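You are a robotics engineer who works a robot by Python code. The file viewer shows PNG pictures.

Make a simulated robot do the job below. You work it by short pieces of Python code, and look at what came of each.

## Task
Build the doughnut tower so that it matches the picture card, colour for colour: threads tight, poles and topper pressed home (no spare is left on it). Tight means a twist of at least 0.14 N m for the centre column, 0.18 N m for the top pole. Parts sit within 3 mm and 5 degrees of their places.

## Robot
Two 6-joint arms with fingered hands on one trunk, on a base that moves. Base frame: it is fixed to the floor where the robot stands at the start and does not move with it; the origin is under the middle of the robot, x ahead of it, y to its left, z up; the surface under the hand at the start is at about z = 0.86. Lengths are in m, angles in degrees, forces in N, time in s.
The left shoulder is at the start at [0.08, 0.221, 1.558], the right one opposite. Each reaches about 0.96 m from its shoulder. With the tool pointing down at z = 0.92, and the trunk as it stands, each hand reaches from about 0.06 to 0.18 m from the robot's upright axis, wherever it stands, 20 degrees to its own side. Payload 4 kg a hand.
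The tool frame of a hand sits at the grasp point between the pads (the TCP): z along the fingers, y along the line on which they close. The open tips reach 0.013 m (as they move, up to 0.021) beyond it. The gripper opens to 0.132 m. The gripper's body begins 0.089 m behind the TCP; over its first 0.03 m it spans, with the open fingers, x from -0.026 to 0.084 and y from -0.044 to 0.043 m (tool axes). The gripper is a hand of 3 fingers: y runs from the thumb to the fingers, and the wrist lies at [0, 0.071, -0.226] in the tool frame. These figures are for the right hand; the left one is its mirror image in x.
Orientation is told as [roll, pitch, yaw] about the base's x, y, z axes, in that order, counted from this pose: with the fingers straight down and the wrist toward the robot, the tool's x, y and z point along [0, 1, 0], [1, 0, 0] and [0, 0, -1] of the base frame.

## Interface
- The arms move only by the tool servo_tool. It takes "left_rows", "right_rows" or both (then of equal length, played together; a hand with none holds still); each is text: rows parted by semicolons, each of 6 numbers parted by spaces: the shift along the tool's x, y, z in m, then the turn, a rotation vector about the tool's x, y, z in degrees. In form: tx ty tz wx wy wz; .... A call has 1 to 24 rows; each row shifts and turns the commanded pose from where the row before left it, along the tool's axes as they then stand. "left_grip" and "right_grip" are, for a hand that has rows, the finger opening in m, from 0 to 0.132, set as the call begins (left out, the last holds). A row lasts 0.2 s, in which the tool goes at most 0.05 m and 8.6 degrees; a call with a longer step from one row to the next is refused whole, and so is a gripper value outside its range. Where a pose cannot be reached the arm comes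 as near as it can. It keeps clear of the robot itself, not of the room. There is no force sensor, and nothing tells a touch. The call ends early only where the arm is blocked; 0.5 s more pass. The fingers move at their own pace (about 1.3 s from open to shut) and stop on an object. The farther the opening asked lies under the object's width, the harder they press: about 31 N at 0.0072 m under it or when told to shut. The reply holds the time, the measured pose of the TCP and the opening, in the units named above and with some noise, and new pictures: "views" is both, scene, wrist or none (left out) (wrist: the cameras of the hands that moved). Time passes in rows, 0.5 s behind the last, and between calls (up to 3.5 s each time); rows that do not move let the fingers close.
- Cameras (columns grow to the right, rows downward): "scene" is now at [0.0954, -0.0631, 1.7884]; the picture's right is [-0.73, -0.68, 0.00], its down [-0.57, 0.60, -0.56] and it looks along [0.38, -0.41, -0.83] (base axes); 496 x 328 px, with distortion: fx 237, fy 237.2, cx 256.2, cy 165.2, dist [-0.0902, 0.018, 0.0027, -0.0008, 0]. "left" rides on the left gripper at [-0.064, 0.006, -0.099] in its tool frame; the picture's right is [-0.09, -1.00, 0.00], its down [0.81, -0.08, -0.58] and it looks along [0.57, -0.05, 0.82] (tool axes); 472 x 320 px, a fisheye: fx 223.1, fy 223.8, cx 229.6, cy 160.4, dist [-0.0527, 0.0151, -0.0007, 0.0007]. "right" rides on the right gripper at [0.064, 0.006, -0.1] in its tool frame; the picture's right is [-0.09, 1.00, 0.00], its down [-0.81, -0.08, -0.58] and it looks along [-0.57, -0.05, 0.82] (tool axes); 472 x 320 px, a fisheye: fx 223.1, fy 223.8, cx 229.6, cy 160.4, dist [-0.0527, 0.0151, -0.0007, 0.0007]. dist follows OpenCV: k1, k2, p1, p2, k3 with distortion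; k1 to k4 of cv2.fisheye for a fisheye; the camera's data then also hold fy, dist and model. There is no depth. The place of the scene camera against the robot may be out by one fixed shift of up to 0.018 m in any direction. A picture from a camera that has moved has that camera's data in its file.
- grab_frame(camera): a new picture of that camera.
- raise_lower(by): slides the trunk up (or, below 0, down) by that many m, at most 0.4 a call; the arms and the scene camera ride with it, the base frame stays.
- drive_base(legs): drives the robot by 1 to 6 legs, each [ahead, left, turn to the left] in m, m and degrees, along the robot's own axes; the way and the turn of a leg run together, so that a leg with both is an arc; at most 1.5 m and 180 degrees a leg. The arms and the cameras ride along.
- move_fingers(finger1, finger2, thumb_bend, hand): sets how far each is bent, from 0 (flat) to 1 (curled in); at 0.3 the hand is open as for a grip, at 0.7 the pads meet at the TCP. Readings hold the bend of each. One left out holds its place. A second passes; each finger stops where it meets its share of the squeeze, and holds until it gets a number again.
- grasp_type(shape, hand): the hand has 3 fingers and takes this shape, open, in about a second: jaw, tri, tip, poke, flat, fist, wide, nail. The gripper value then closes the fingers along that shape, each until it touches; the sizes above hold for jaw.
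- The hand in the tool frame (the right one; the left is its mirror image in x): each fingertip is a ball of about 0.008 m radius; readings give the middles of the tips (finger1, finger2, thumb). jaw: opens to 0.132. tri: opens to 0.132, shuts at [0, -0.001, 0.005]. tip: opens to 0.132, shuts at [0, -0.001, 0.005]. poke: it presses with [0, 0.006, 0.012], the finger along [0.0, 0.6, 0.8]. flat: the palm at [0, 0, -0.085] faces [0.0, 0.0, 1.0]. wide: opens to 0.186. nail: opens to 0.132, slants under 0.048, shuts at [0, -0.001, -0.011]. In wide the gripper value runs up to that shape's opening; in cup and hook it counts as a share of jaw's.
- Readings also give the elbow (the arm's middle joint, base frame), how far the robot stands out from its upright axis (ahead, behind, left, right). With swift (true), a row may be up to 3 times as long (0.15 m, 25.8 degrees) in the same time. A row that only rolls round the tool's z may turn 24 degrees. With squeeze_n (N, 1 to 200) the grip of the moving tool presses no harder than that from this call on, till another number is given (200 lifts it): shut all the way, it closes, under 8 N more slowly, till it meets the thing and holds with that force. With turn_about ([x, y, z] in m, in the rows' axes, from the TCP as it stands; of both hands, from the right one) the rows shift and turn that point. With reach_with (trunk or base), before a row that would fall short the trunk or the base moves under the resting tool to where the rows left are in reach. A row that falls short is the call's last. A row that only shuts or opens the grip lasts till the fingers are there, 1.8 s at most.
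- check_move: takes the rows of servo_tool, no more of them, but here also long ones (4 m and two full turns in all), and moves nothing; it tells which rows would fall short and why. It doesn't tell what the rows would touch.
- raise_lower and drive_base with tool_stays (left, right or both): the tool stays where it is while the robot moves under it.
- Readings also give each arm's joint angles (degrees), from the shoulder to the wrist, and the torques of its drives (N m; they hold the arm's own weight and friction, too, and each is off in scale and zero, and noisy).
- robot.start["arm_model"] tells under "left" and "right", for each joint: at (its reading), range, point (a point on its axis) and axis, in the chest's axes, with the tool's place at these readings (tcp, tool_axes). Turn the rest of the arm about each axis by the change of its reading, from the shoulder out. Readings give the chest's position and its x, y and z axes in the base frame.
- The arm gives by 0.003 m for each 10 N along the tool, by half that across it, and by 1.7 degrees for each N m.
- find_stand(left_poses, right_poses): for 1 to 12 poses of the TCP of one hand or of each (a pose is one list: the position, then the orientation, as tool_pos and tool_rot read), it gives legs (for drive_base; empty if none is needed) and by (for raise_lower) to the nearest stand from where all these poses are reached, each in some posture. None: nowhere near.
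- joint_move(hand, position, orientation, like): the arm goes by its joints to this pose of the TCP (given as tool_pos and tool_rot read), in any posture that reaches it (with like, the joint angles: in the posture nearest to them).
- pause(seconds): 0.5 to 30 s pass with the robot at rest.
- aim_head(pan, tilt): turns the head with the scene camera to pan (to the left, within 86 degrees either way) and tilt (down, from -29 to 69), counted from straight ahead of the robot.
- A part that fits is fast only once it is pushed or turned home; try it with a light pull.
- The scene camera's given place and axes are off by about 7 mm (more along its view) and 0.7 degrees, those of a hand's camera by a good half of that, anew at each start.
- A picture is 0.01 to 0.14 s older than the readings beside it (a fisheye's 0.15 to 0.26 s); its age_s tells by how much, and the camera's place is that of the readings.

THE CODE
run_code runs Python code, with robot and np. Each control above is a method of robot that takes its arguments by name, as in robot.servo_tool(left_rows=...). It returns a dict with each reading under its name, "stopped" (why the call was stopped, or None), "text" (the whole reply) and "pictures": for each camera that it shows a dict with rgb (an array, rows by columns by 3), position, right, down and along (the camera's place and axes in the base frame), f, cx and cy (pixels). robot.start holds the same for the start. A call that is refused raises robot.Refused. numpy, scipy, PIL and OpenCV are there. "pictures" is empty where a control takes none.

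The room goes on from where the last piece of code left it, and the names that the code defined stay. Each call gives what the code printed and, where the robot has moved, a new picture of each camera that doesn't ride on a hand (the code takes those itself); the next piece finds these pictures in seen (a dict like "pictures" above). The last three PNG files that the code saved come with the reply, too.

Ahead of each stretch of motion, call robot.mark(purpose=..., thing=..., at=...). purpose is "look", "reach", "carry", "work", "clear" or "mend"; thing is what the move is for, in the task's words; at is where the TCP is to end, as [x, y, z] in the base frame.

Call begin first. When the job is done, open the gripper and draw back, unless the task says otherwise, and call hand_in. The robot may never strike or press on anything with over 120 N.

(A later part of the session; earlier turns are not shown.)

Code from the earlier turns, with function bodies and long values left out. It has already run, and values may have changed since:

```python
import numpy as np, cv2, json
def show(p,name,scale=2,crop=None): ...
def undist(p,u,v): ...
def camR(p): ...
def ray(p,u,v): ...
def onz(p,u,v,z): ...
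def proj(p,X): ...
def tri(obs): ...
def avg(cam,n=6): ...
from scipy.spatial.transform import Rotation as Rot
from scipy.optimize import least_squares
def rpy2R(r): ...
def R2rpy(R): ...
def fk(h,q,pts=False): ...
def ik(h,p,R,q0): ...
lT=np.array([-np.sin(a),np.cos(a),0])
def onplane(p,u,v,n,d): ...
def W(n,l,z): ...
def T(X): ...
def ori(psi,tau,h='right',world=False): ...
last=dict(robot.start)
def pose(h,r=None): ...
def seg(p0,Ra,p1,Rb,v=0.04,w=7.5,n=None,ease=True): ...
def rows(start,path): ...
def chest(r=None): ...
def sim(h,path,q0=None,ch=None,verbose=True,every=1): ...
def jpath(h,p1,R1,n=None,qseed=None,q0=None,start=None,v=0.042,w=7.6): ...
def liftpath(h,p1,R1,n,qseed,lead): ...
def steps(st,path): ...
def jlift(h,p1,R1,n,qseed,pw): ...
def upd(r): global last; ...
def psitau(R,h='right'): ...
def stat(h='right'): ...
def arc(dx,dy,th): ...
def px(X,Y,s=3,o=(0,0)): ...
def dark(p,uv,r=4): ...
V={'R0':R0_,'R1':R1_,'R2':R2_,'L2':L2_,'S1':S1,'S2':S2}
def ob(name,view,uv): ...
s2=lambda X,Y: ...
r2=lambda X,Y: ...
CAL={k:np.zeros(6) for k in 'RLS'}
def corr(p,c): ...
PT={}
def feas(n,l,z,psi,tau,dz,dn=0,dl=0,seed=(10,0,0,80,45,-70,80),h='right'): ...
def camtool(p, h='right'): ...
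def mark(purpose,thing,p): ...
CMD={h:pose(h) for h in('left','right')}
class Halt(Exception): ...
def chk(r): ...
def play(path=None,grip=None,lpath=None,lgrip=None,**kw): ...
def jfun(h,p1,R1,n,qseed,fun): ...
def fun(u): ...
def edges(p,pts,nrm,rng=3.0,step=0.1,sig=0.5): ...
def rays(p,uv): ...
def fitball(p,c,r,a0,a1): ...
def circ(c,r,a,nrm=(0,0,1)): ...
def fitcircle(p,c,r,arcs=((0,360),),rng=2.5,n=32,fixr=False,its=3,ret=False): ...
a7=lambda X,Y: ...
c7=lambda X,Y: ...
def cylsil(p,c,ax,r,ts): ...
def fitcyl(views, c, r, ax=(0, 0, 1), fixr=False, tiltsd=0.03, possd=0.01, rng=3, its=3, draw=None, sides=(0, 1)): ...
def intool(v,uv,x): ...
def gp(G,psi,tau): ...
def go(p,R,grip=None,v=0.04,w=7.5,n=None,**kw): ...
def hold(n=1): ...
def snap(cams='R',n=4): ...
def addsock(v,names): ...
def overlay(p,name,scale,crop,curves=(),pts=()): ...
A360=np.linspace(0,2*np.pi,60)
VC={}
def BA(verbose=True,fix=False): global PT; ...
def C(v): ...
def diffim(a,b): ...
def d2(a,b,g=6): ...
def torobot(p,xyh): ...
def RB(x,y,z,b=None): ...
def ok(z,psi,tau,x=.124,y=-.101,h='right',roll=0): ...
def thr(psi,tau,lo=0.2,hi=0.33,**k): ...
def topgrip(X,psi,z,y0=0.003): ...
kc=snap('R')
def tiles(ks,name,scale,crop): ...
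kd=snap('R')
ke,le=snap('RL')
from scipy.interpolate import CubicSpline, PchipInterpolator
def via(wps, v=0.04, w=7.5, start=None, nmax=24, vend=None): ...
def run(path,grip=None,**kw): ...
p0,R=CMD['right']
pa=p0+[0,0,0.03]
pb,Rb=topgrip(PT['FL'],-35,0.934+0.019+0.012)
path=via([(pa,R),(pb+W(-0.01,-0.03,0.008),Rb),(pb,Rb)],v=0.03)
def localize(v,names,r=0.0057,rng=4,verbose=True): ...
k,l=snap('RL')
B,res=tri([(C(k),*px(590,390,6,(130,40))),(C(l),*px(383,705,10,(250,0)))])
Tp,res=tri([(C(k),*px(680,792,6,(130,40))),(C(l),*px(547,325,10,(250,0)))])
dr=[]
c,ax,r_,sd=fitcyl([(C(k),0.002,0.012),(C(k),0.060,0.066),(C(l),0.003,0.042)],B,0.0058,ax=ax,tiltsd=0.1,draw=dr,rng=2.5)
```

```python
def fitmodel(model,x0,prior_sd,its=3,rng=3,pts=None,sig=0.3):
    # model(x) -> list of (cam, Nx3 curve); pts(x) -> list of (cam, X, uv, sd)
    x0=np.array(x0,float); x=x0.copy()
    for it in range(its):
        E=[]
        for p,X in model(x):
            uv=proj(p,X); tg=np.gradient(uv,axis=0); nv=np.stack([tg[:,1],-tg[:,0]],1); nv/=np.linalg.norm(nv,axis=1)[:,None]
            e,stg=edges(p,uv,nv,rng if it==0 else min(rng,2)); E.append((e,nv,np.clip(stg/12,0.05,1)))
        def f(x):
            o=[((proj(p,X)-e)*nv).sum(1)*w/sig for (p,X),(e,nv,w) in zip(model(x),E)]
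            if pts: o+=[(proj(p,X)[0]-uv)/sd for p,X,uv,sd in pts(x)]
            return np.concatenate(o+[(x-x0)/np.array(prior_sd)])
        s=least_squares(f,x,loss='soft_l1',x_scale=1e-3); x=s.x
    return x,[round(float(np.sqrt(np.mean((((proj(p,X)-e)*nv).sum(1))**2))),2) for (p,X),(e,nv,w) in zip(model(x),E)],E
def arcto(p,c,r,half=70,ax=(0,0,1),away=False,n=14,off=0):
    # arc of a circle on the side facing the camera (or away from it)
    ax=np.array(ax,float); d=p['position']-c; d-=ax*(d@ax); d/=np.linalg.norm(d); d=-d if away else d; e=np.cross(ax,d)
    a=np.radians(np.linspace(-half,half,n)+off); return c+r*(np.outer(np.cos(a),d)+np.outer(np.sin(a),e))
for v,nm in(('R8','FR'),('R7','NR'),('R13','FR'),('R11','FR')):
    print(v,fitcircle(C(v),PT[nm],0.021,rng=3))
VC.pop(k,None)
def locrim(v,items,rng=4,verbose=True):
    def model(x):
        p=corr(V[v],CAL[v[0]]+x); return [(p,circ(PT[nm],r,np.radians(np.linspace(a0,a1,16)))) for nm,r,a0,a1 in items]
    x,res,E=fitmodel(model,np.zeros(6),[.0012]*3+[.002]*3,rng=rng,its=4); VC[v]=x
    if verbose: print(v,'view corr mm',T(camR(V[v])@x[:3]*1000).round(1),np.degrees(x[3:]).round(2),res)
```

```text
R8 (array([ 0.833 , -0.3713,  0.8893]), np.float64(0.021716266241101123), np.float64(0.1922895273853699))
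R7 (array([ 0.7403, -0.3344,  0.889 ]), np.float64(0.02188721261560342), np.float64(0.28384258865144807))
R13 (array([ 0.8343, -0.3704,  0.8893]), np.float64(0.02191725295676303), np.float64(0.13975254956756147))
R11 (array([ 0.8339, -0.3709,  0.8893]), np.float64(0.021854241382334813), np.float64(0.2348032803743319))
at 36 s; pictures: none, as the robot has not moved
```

```python
RS=0.021
locrim(k,[('FL',RS,-150,70),('FL',0.006,-170,10),('FR',0.006,0,360)])
LP=0.076; RP=0.0058
def pole_from(x): 
    a=np.array([x[3],x[4],1.]); return x[:3],a/np.linalg.norm(a)
def fitpole(k,l,B0,a0,tipuv,lrange=(0.004,0.042),rbot=True):
    pk,pl_=C(k),C(l)
    def model(x):
        B,a=pole_from(x); o=[(pl_,X) for X in cylsil(pl_,B,a,RP+x[5],np.linspace(*lrange,14))]
        if rbot: o+=[(pl_,arcto(pl_,B,RP-0.0005,50,a)),(pk,arcto(pk,B,RP-0.0003,85,a,off=-10))]
        return o
    def pts(x):
        B,a=pole_from(x); return [(pk,B+LP*a,tipuv,0.3)]
    x,res,E=fitmodel(model,np.r_[B0,a0[:2]/a0[2],0],[.005,.005,.003,.1,.1,.001],pts=pts)
    B,a=pole_from(x); print('B',T(B),'tilt deg',np.degrees(T(a)[:2]).round(1),res,'tip res',(proj(pk,B+LP*a)[0]-tipuv).round(1))
    return B,a
B,a=fitpole(k,l,B,(Tp-B),np.array(px(517,782,7,(170,60))))
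def drawpole(k,l,B,a,nm,cropl):
    overlay(C(k),'a.png',7,(170,60,290,190),cylsil(C(k),B,a,RP,np.linspace(0,.064,10))+[circ(PT[nm],0.006,A360),circ(B,RP,A360,a),(B+LP*a)[None],circ(PT[nm],RS,A360)])
    overlay(C(l),'b.png',12,cropl,cylsil(C(l),B,a,RP,np.linspace(0,.064,10))+[circ(PT[nm],0.006,A360),circ(B,RP,A360,a),(B+LP*a)[None],circ(PT[nm],RS,A360)])
drawpole(k,l,B,a,'FL',(265,20,335,100))
```

```text
R20 view corr mm [-1.5  2.1  0.6] [ 0.04  0.23 -0.08] [0.81, 0.19, 0.19]
B [ 0.9169 -0.0435  0.9042] tilt deg [-3.6 -4. ] [0.7, 0.21, 0.11, 0.95] tip res [-1.2 -0.1]
at 36 s; pictures: a.png, b.png
```

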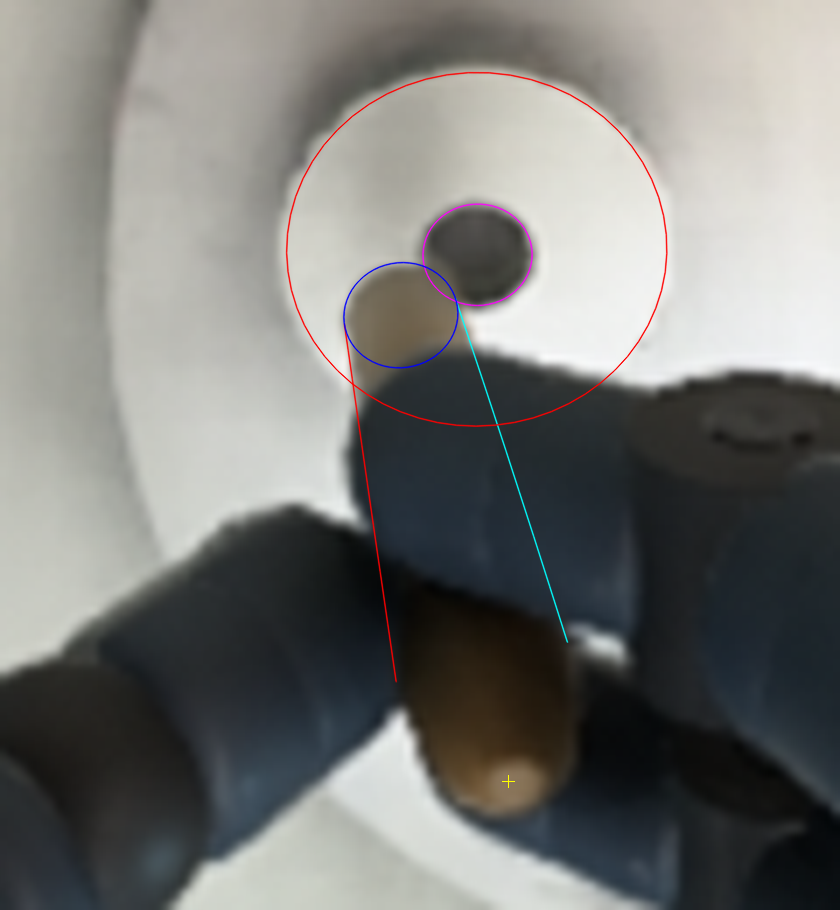

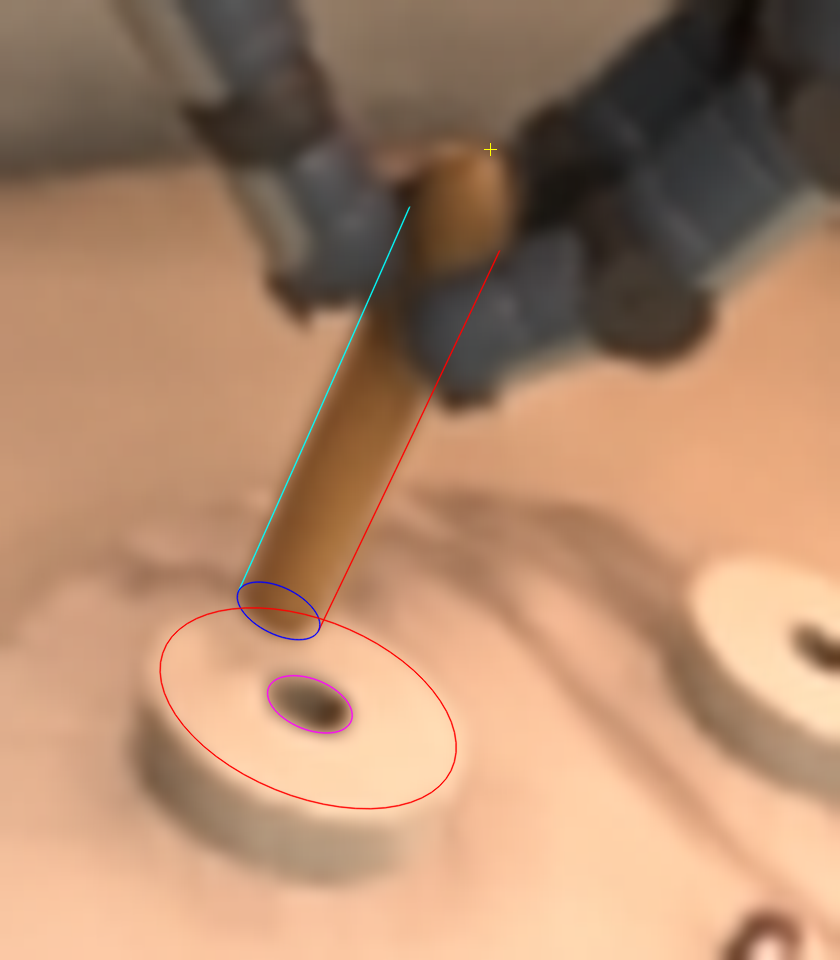

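```python
RS=0.0219
def align(B,a,target,gain=1.0):
    # new commanded pose that brings foot B (axis a) upright over target
    p,R=CMD['right']; w=np.cross(a,[0,0,1.]); Q=Rot.from_rotvec(gain*w*np.arcsin(min(1,np.linalg.norm(w)))/max(1e-9,np.linalg.norm(w))).as_matrix()
    return np.array(target)+Q@(p-B),Q@R
def brightc(p,uv,r=4):
    g=np.asarray(p['rgb'],float).mean(2); u,v=uv; yy,xx=np.mgrid[0:g.shape[0],0:g.shape[1]]
    for _ in range(5):
        m=(xx-u)**2+(yy-v)**2<=r*r; hi=g[m].max(); lo=np.percentile(g[m],25); w=np.clip((g-lo)/(hi-lo)-0.3,0,0.4)*m
        u,v=(w*xx).sum()/w.sum(),(w*yy).sum()/w.sum()
    return np.array([u,v])
tipuv=brightc(V[k],px(517,782,7,(170,60)),5); print(tipuv,px(517,782,7,(170,60)))
p,R=align(B,a,PT['FL']+[0,0,0.004])
go(p,R,n=3); stat(); print(last['right_fingertips'])
k,l=snap('RL'); print(k)
locrim(k,[('FL',RS,-150,70),('FR',0.006,0,360)]); localize(l,['FR','NL','NR'])
tipuv=brightc(V[k],tipuv,5); print(tipuv)
B,a=fitpole(k,l,PT['FL']+[0,0,0.004],np.array([0,0,1.]),tipuv); print('off mm',(T(B-PT['FL'])*1000).round(1))
drawpole(k,l,B,a,'FL',(265,20,335,100))
```

```text
[242.2283 172.3244] (243.35714285714286, 171.21428571428572)
right T [ 0.9159 -0.0509  0.9551] psi,tau,roll [-35.1  -0.8   5.6] err mm [1.8 0.4 0.9] deg [-0.08  0.24 -0.15] gap 0.0027 q [-23.4, 56.0, 0.0, 28.6, 21.4, -56.2, 141.4] chest z 1.4354 t 37.1
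[[0.0117, 0.0039, 0.0043], [-0.0118, 0.0061, 0.0048], [0.0002, -0.0094, 0.002]]
R21
R21 view corr mm [-0.2 -0.3  0.8] [-0.04 -0.04  0.  ] [0.6, 0.14]
L21 view corr mm [ 0.1 -0.1 -0.3] [-0.02 -0.02  0.03] res 0.4
[242.4026 172.2351]
B [ 0.9134 -0.0513  0.8885] tilt deg [-4.2  0.6] [0.53, 0.38, 0.09, 0.73] tip res [-0.3 -0.1]
off mm [ 0.6 -0.6 -0.6]
at 37 s; pictures: scene, a.png, b.png
```

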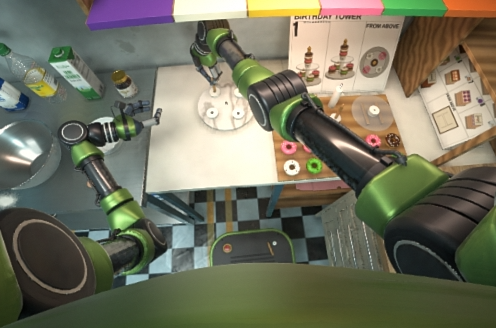

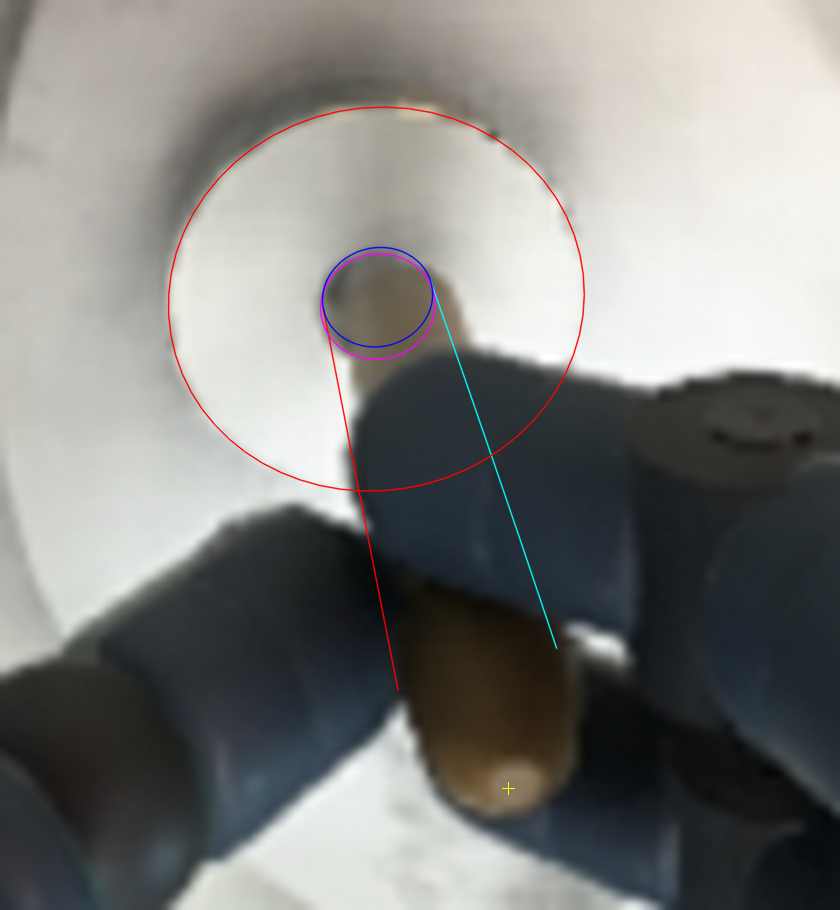

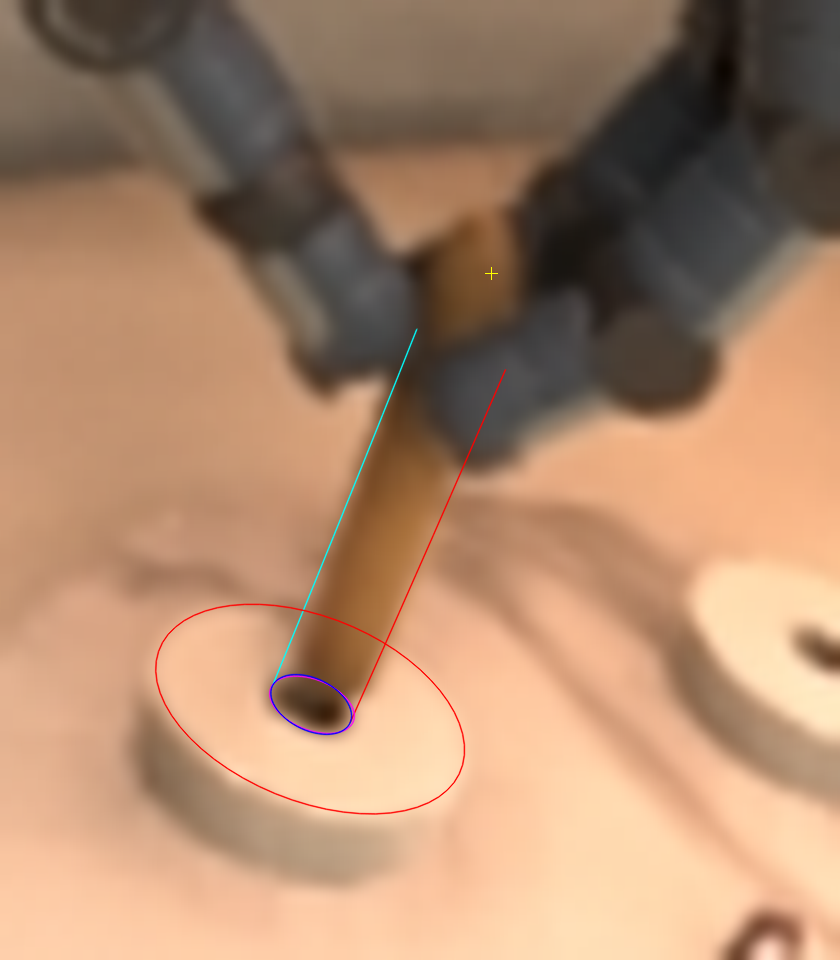

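```python
locrim('R20',[('FL',RS,-150,70),('FL',0.006,-170,10),('FR',0.006,0,360)])
B0,a0=fitpole('R20','L20',W(.9169,-.0435,.9042),W(-.06,-.07,1),np.array(px(517,782,7,(170,60))))
def transfer(va,vb,B,a):
    pa,pb=C(va),C(vb); Q=camR(pb)@camR(pa).T; return pb['position']+Q@(B-pa['position']),Q@a
locrim(k,[('FL',RS,-150,90),('FR',0.006,0,360),('FR',RS,0,360)])
B,a=transfer('R20',k,B0,a0); print('off mm',(T(B-PT['FL'])*1000).round(1),np.degrees(T(a)[:2]).round(1))
drawpole(k,l,B,a,'FL',(265,20,335,100))
```

```text
R20 view corr mm [-1.4  1.1  1. ] [-0.07 -0.02 -0.08] [0.29, 0.14, 0.13]
B [ 0.9171 -0.0436  0.9041] tilt deg [-3.7 -4. ] [0.7, 0.21, 0.11, 0.95] tip res [-1.9 -0.1]
R21 view corr mm [-0.1 -0.2  1. ] [-0.04 -0.01 -0.01] [0.54, 0.16, 0.13]
off mm [-0.7 -1.9  4.7] [0.2 0. ]
at 37 s; pictures: a.png, b.png
```

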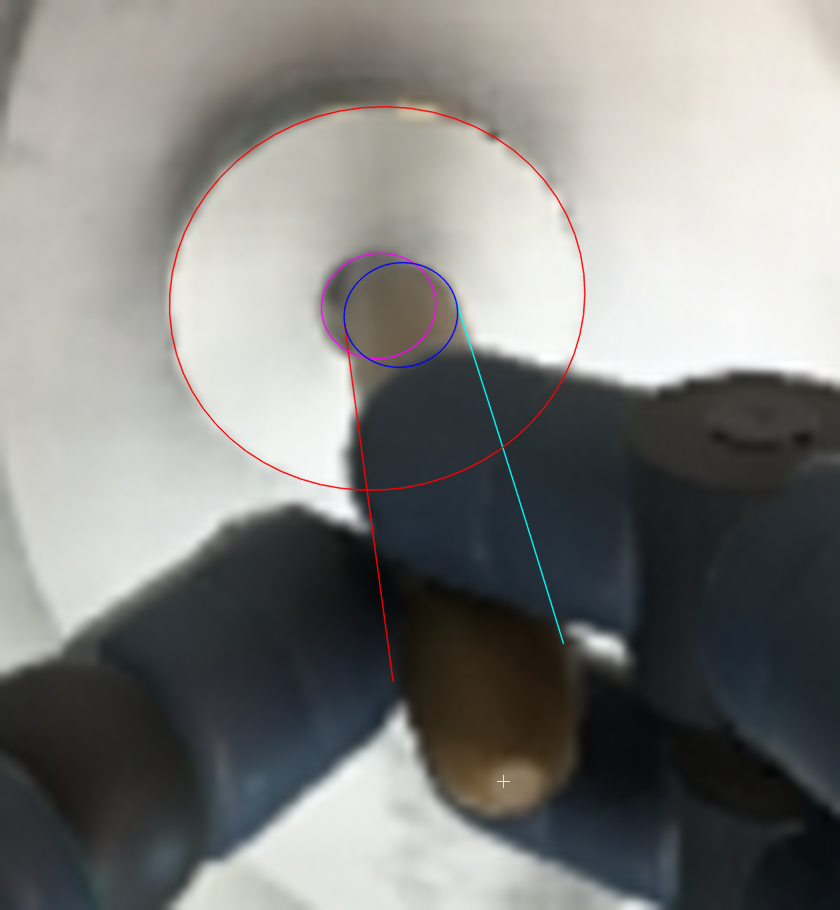

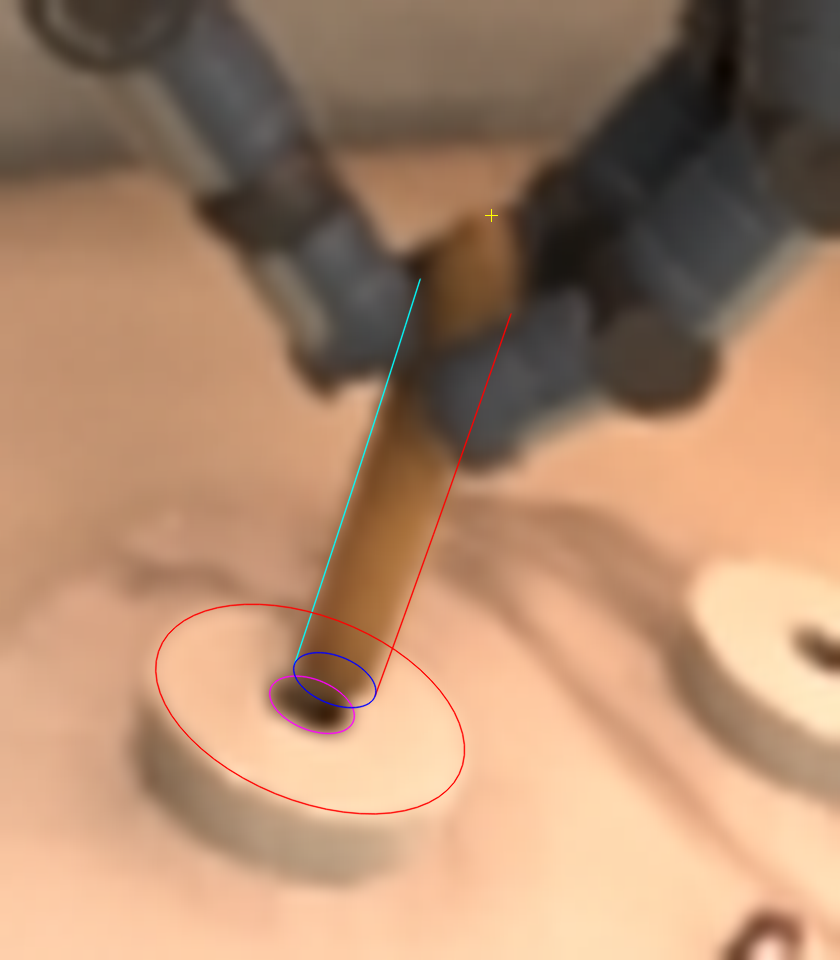

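```python
p,R=CMD['right']; d=PT['FL']-B
p1=p+[d[0],d[1],-0.002]; p2=p+d+[0,0,-0.005]
play([(p1,R),(p1+[0,0,-0.001],R),((p1+p2)/2,R),(p2,R)]); stat(); print(last['right_fingertips'],last['right_joint torques'])
k,l=snap('RL'); print(k)
locrim(k,[('FL',RS,-150,90),('FR',0.006,0,360),('FR',RS,0,360)]); localize(l,['FR','NL','NR'])
B,a=transfer('R20',k,B0,a0); print('off mm',(T(B-PT['FL'])*1000).round(1),np.degrees(T(a)[:2]).round(1), brightc(V[k],tipuv,5))
drawpole(k,l,B,a,'FL',(265,20,335,100))
```

```text
right T [ 0.914  -0.0491  0.9445] psi,tau,roll [-35.1  -0.8   5.5] err mm [-0.8  0.2  0. ] deg [ 0.01  0.18 -0.15] gap 0.0028 q [-23.5, 56.4, 0.0, 26.2, 21.8, -54.3, 140.7] chest z 1.4354 t 39.3
[[0.0117, 0.0039, 0.0043], [-0.0118, 0.0061, 0.0048], [0.0002, -0.0094, 0.002]] [-0.42, 23.32, -0.53, 6.58, 0.31, 0.19, 0.19]
R22
R22 view corr mm [-1.3  0.8  0.4] [-0.01 -0.04  0.09] [0.64, 0.17, 0.17]
L22 view corr mm [-0.  -0.1 -0.2] [-0.02 -0.01  0.03] res 0.5
off mm [-2.3 -1.1 -5.1] [0.  0.2] [244.4197 172.3839]
at 39 s; pictures: scene, a.png, b.png
```

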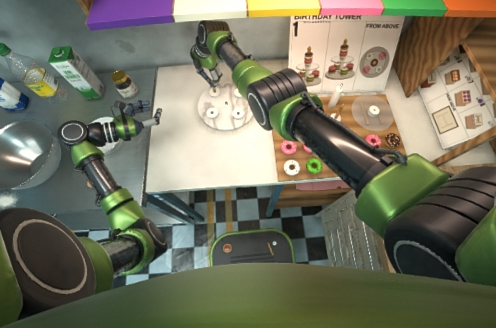

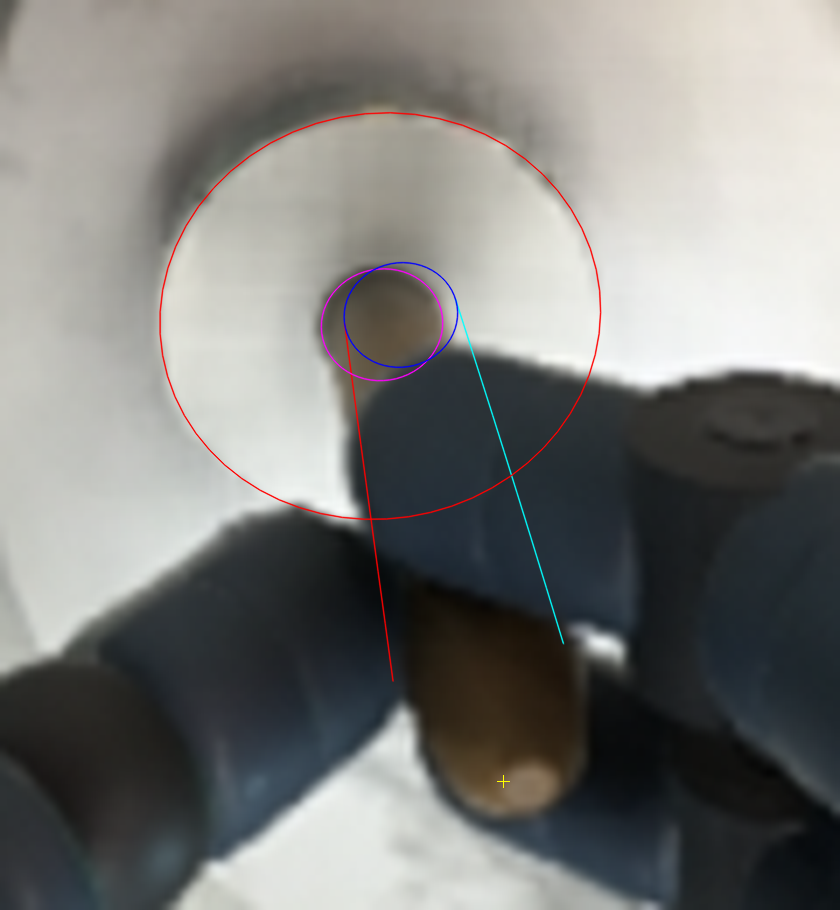

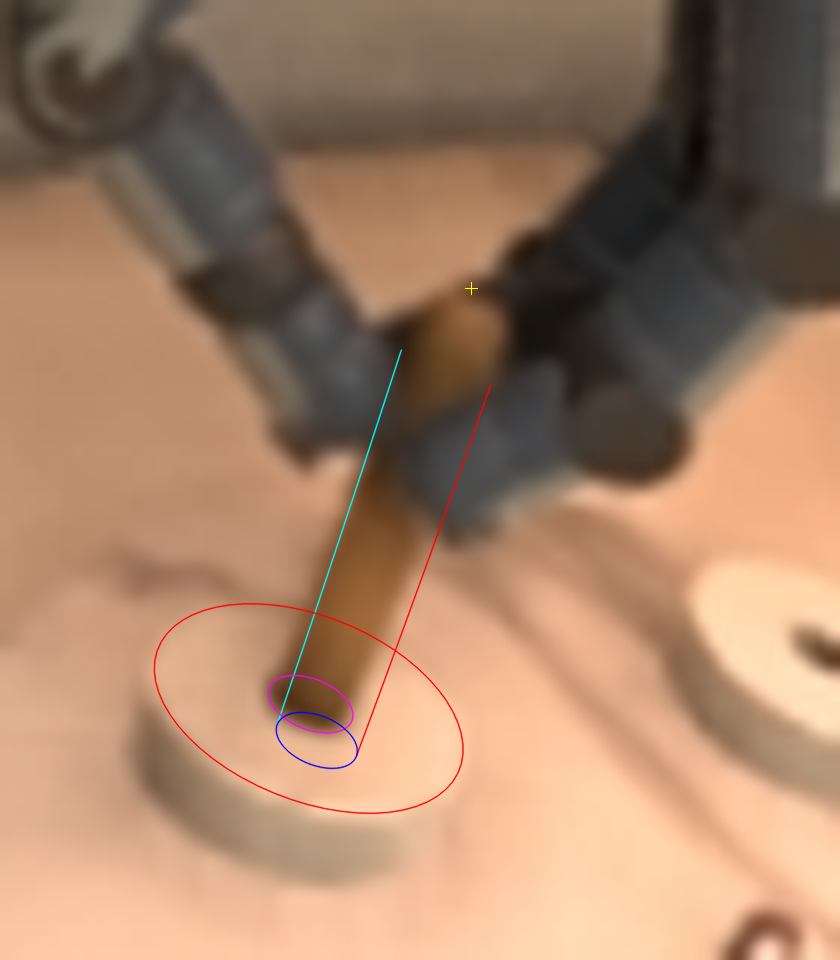

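```python
def tipworld(k,uv,nm):
    # tip of the pole, taken to lie on the socket's axis
    p=C(k); d=ray(p,*uv); o=p['position']; S=PT[nm]
    t=((S-o)[:2]@d[:2])/(d[:2]@d[:2]); return o+t*d
def report(nm,items,lsock):
    global tipuv,k,l
    k,l=snap('RL'); locrim(k,items,verbose=False); localize(l,lsock,verbose=False)
    tipuv=brightc(V[k],tipuv,5); B,a=transfer('R20',k,B0,a0)
    print(k,'unslipped foot mm',(T(B-PT[nm])*1000).round(1),'tip px',tipuv.round(1),'tip on axis',T(tipworld(k,tipuv,nm)-PT[nm])*1000,'tq',last['right_joint torques'][1],last['right_joint torques'][3])
    return B,a
ITEMS=[('FL',RS,-150,90),('FR',0.006,0,360),('FR',RS,0,360)]
mark('work','second pole',CMD['right'][0]+[0,0,-0.014])
p,R=CMD['right']
go(p+W(0.0024,0.0012,-0.009),R,n=3); stat(); print(last['right_fingertips'])
B,a=report('FL',ITEMS,['FR','NL','NR'])
drawpole(k,l,B,a,'FL',(265,20,335,100))
```

```text
right T [ 0.9168 -0.0498  0.9376] psi,tau,roll [-35.1  -0.8   5.6] err mm [-0.5 -1.7  2.1] deg [-0.08  0.24 -0.15] gap 0.0028 q [-23.4, 63.6, 0.0, 10.3, 24.7, -46.3, 136.1] chest z 1.4337 t 40.7
[[0.0117, 0.0039, 0.0043], [-0.0118, 0.0061, 0.0048], [0.0002, -0.0094, 0.002]]
R23 unslipped foot mm [  0.6  -0.8 -12.6] tip px [243.6 171.9] tip on axis [-0.4101 -0.7811 63.1718] tq 24.01 5.54
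at 41 s; pictures: scene, a.png, b.png
```

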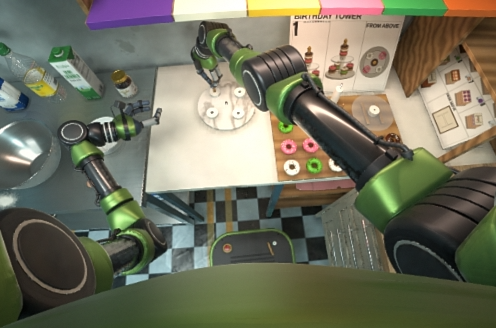

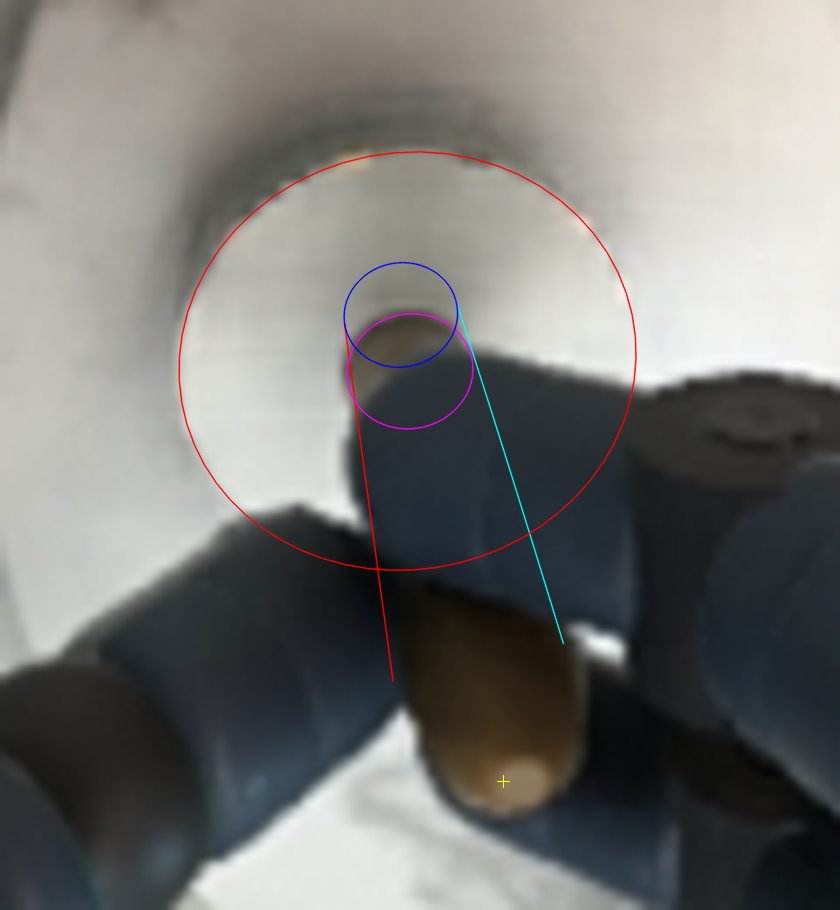

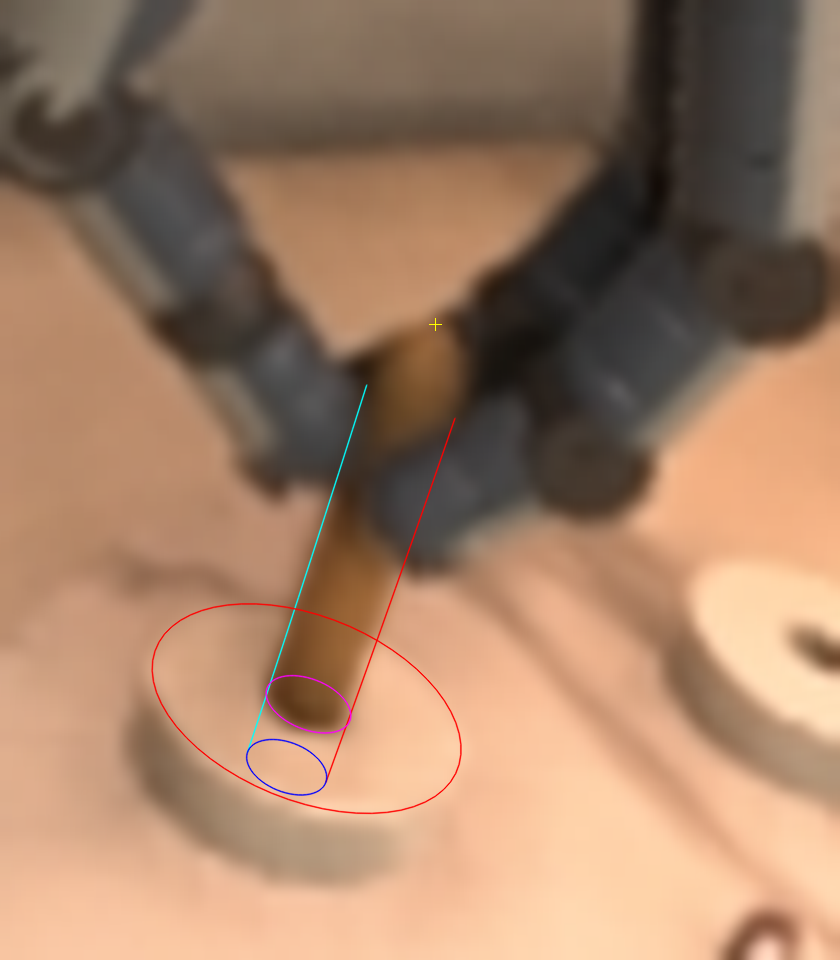

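```python
def twist(pose_,c,deg,dz=0):
    p,R=pose_; Q=Rot.from_euler('z',deg,degrees=True).as_matrix(); c=np.array([c[0],c[1],0])
    return c+Q@(p-c)+[0,0,dz],Q@R
p,R=CMD['right']; axc=PT['FL']+(p-pose('right')[0])*0
go(*twist(CMD['right'],PT['FL'],-12,-0.007),n=4); stat(); print(last['right_fingertips'])
B,a=report('FL',ITEMS,['FR','NL','NR'])
drawpole(k,l,B,a,'FL',(265,20,335,100))
```

```text
right T [ 0.9175 -0.0488  0.9331] psi,tau,roll [-46.9  -0.7   5.5] err mm [-0.2  0.2  4.6] deg [-0.03  0.11  0.06] gap 0.0028 q [-24.2, 60.3, 0.0, 16.1, 16.0, -44.4, 153.1] chest z 1.437 t 42.0
[[0.0117, 0.0022, 0.0039], [-0.0118, 0.005, 0.0042], [0.0002, -0.0084, 0.0006]]
R24 unslipped foot mm [  1.4   1.3 -16.9] tip px [248.3 175.6] tip on axis [-0.246  -0.314  62.4463] tq 19.84 4.19
at 42 s; pictures: scene, a.png, b.png
```

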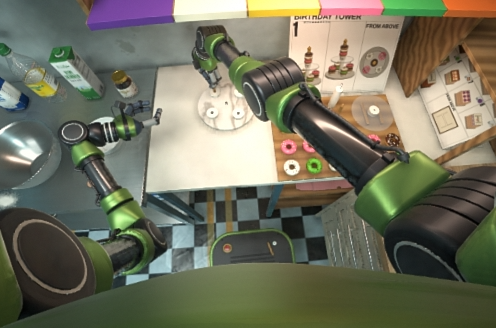

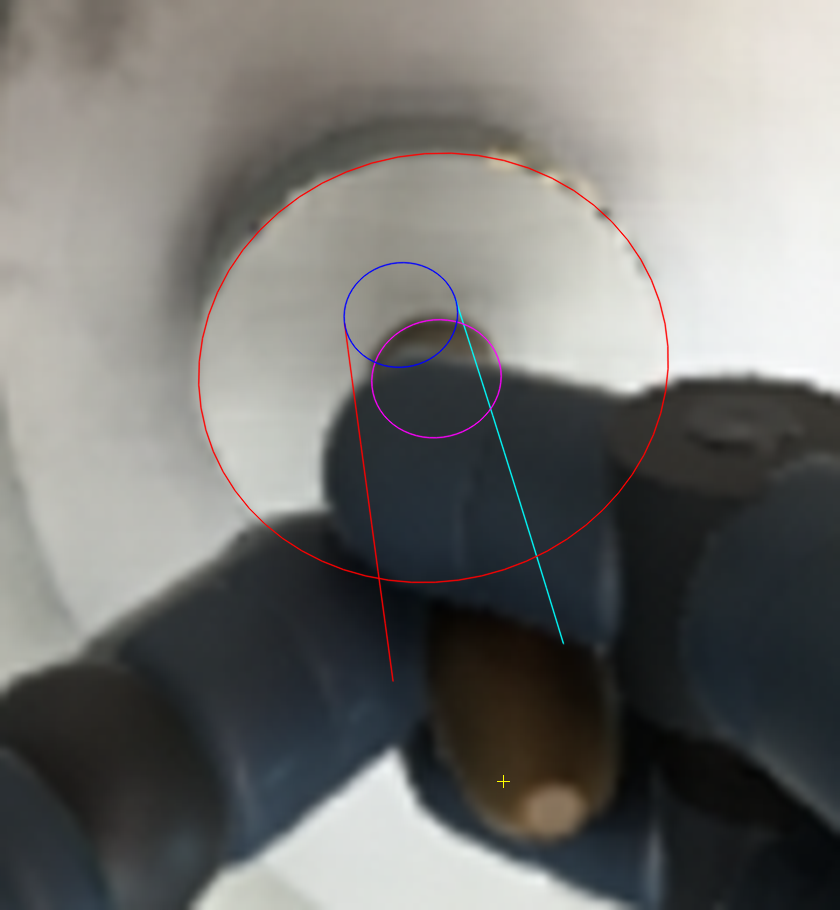

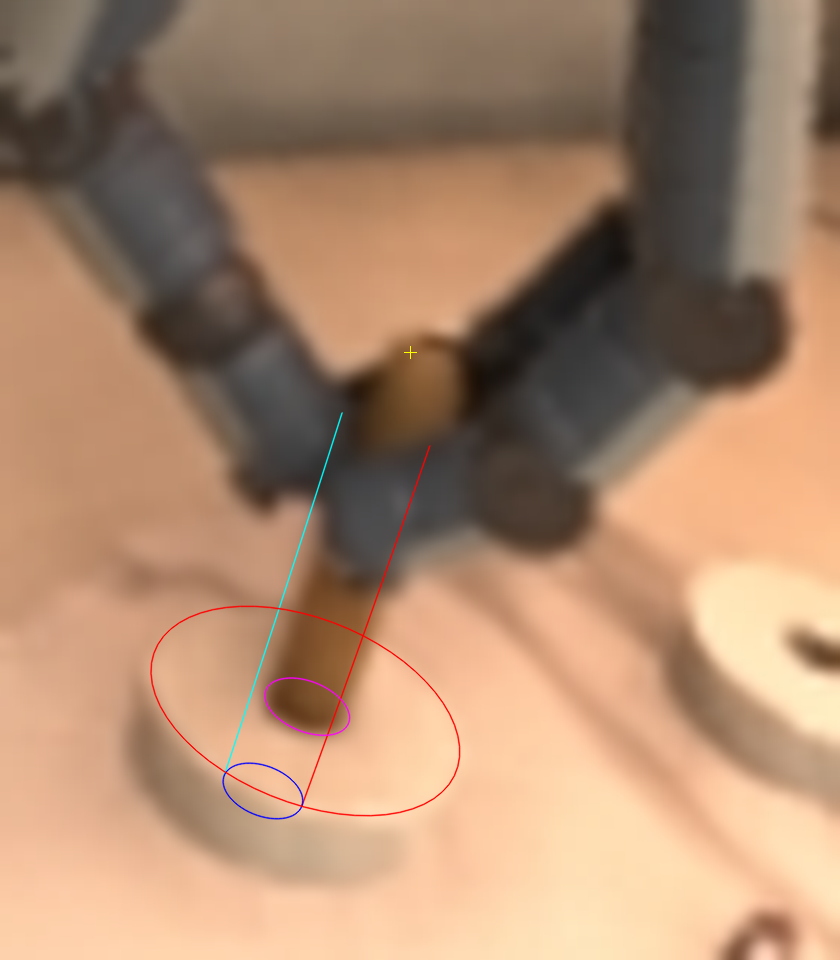

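```python
O=W(.8925,-.3425,.8661); up=W(1.0096,-.345,1.1316)-O; up-=lT*(up@lT); up/=np.linalg.norm(up)
def rect(v,u0,u1,w0,w1,res=0.00015):
    uu,ww=np.meshgrid(np.arange(u0,u1,res),np.arange(w1,w0,-res)); X=O+uu[...,None]*(-lT)+ww[...,None]*up
    q=proj(C(v),X.reshape(-1,3)).reshape(*uu.shape,2).astype(np.float32)
    return cv2.remap(np.asarray(V[v]['rgb'],np.float32),q[...,0],q[...,1],cv2.INTER_LANCZOS4).clip(0,255)
show(rect('R11',0.01,0.15,0.02,0.21),'a.png',1); show(rect('R2',0.0,0.41,0.0,0.32,0.0003),'b.png',1)
```

```text
at 42 s; pictures: a.png, b.png
```

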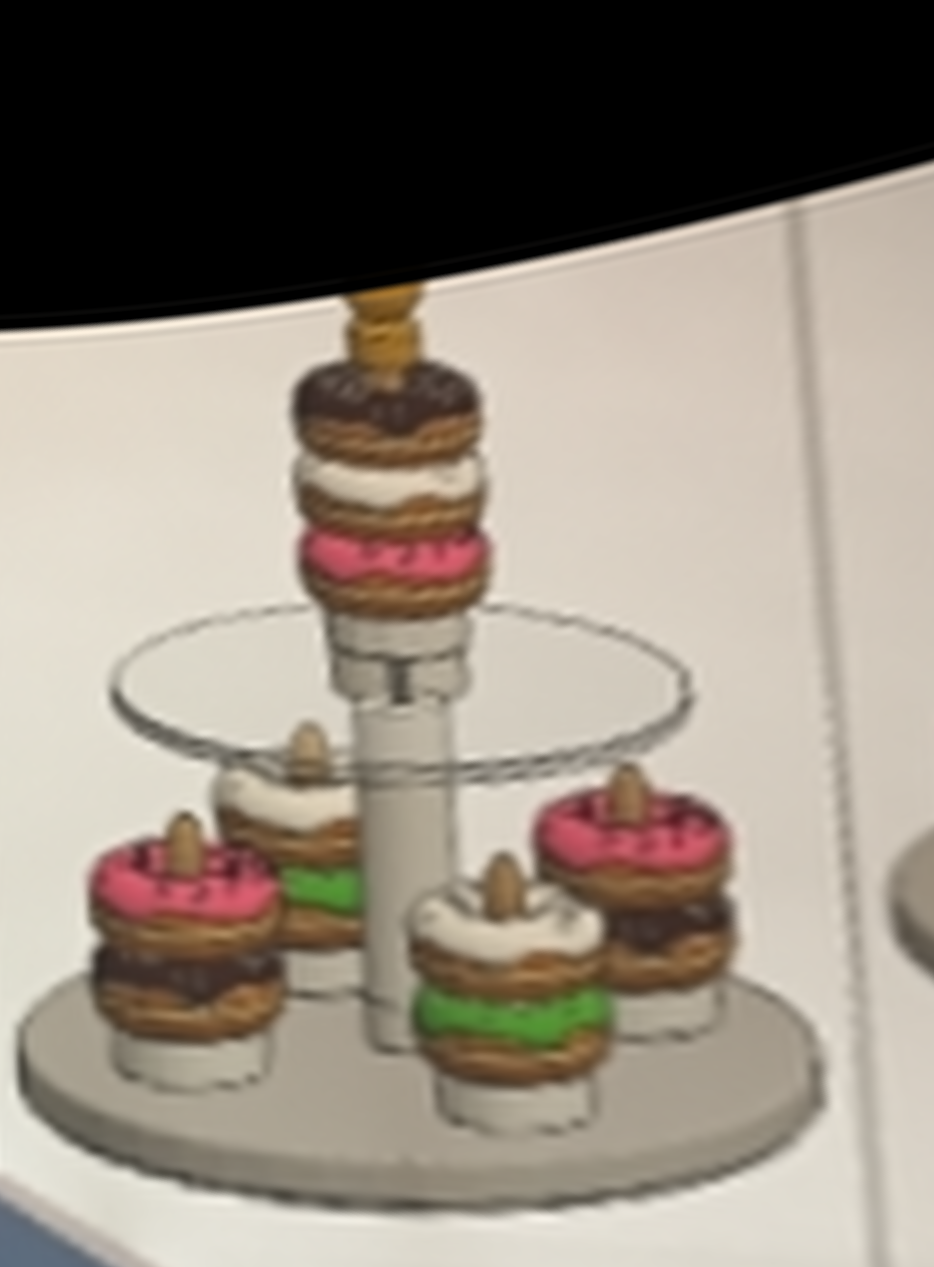

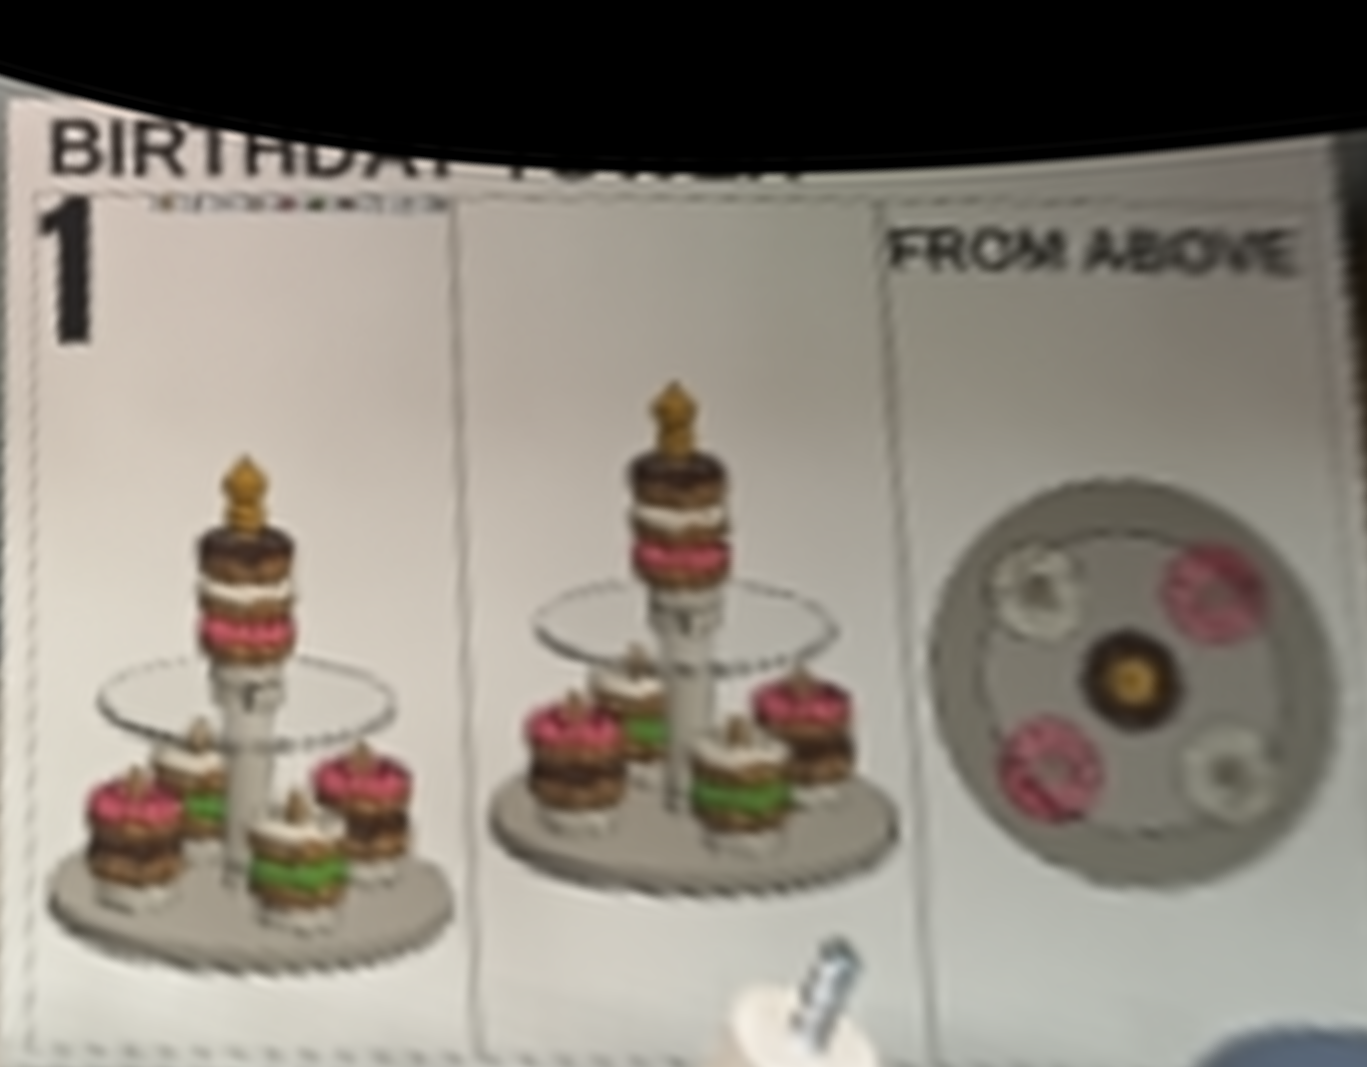

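```python
def model(x):
    o=[]
    for v,nm in(('R8','FR'),('R8','FL'),('R11','FR'),('R11','FL'),('R7','FR'),('R7','NR')):
        p=C(v); o.append((p,arcto(p,PT[nm]-[0,0,x[0]],RS,50)))
    return o
print('socket height',fitmodel(model,[0.015],[0.005],rng=4)[:2])
p,R=CMD['right']
play([(p,R),(p,R),(p+[0,0,-0.002],R),(p+[0,0,-0.004],R),(p+[0,0,-0.005],R)],0.0,squeeze_n=14); stat(); print(last['right_fingertips'])
B,a=report('FL',ITEMS,['FR','NL','NR'])
drawpole(k,l,B,a,'FL',(265,20,335,100))
```

```text
socket height (array([0.0145]), [0.39, 0.14, 0.74, 0.21, 0.41, 0.94])
right T [ 0.9178 -0.0463  0.9307] psi,tau,roll [-46.8  -0.7   5.3] err mm [0.1 2.8 7.2] deg [ 0.11 -0.03  0.16] gap 0.0023 q [-24.3, 63.1, 0.0, 10.1, 17.0, -41.2, 151.8] chest z 1.4343 t 43.2
[[0.0121, 0.0007, 0.0019], [-0.0114, 0.0031, 0.0031], [0.0001, -0.0061, 0.0009]]
R25 unslipped foot mm [  2.3   2.3 -19.1] tip px [252.3 178.8] tip on axis [-0.2244 -0.2967 62.7053] tq 17.34 2.84
at 43 s; pictures: scene, a.png, b.png
```

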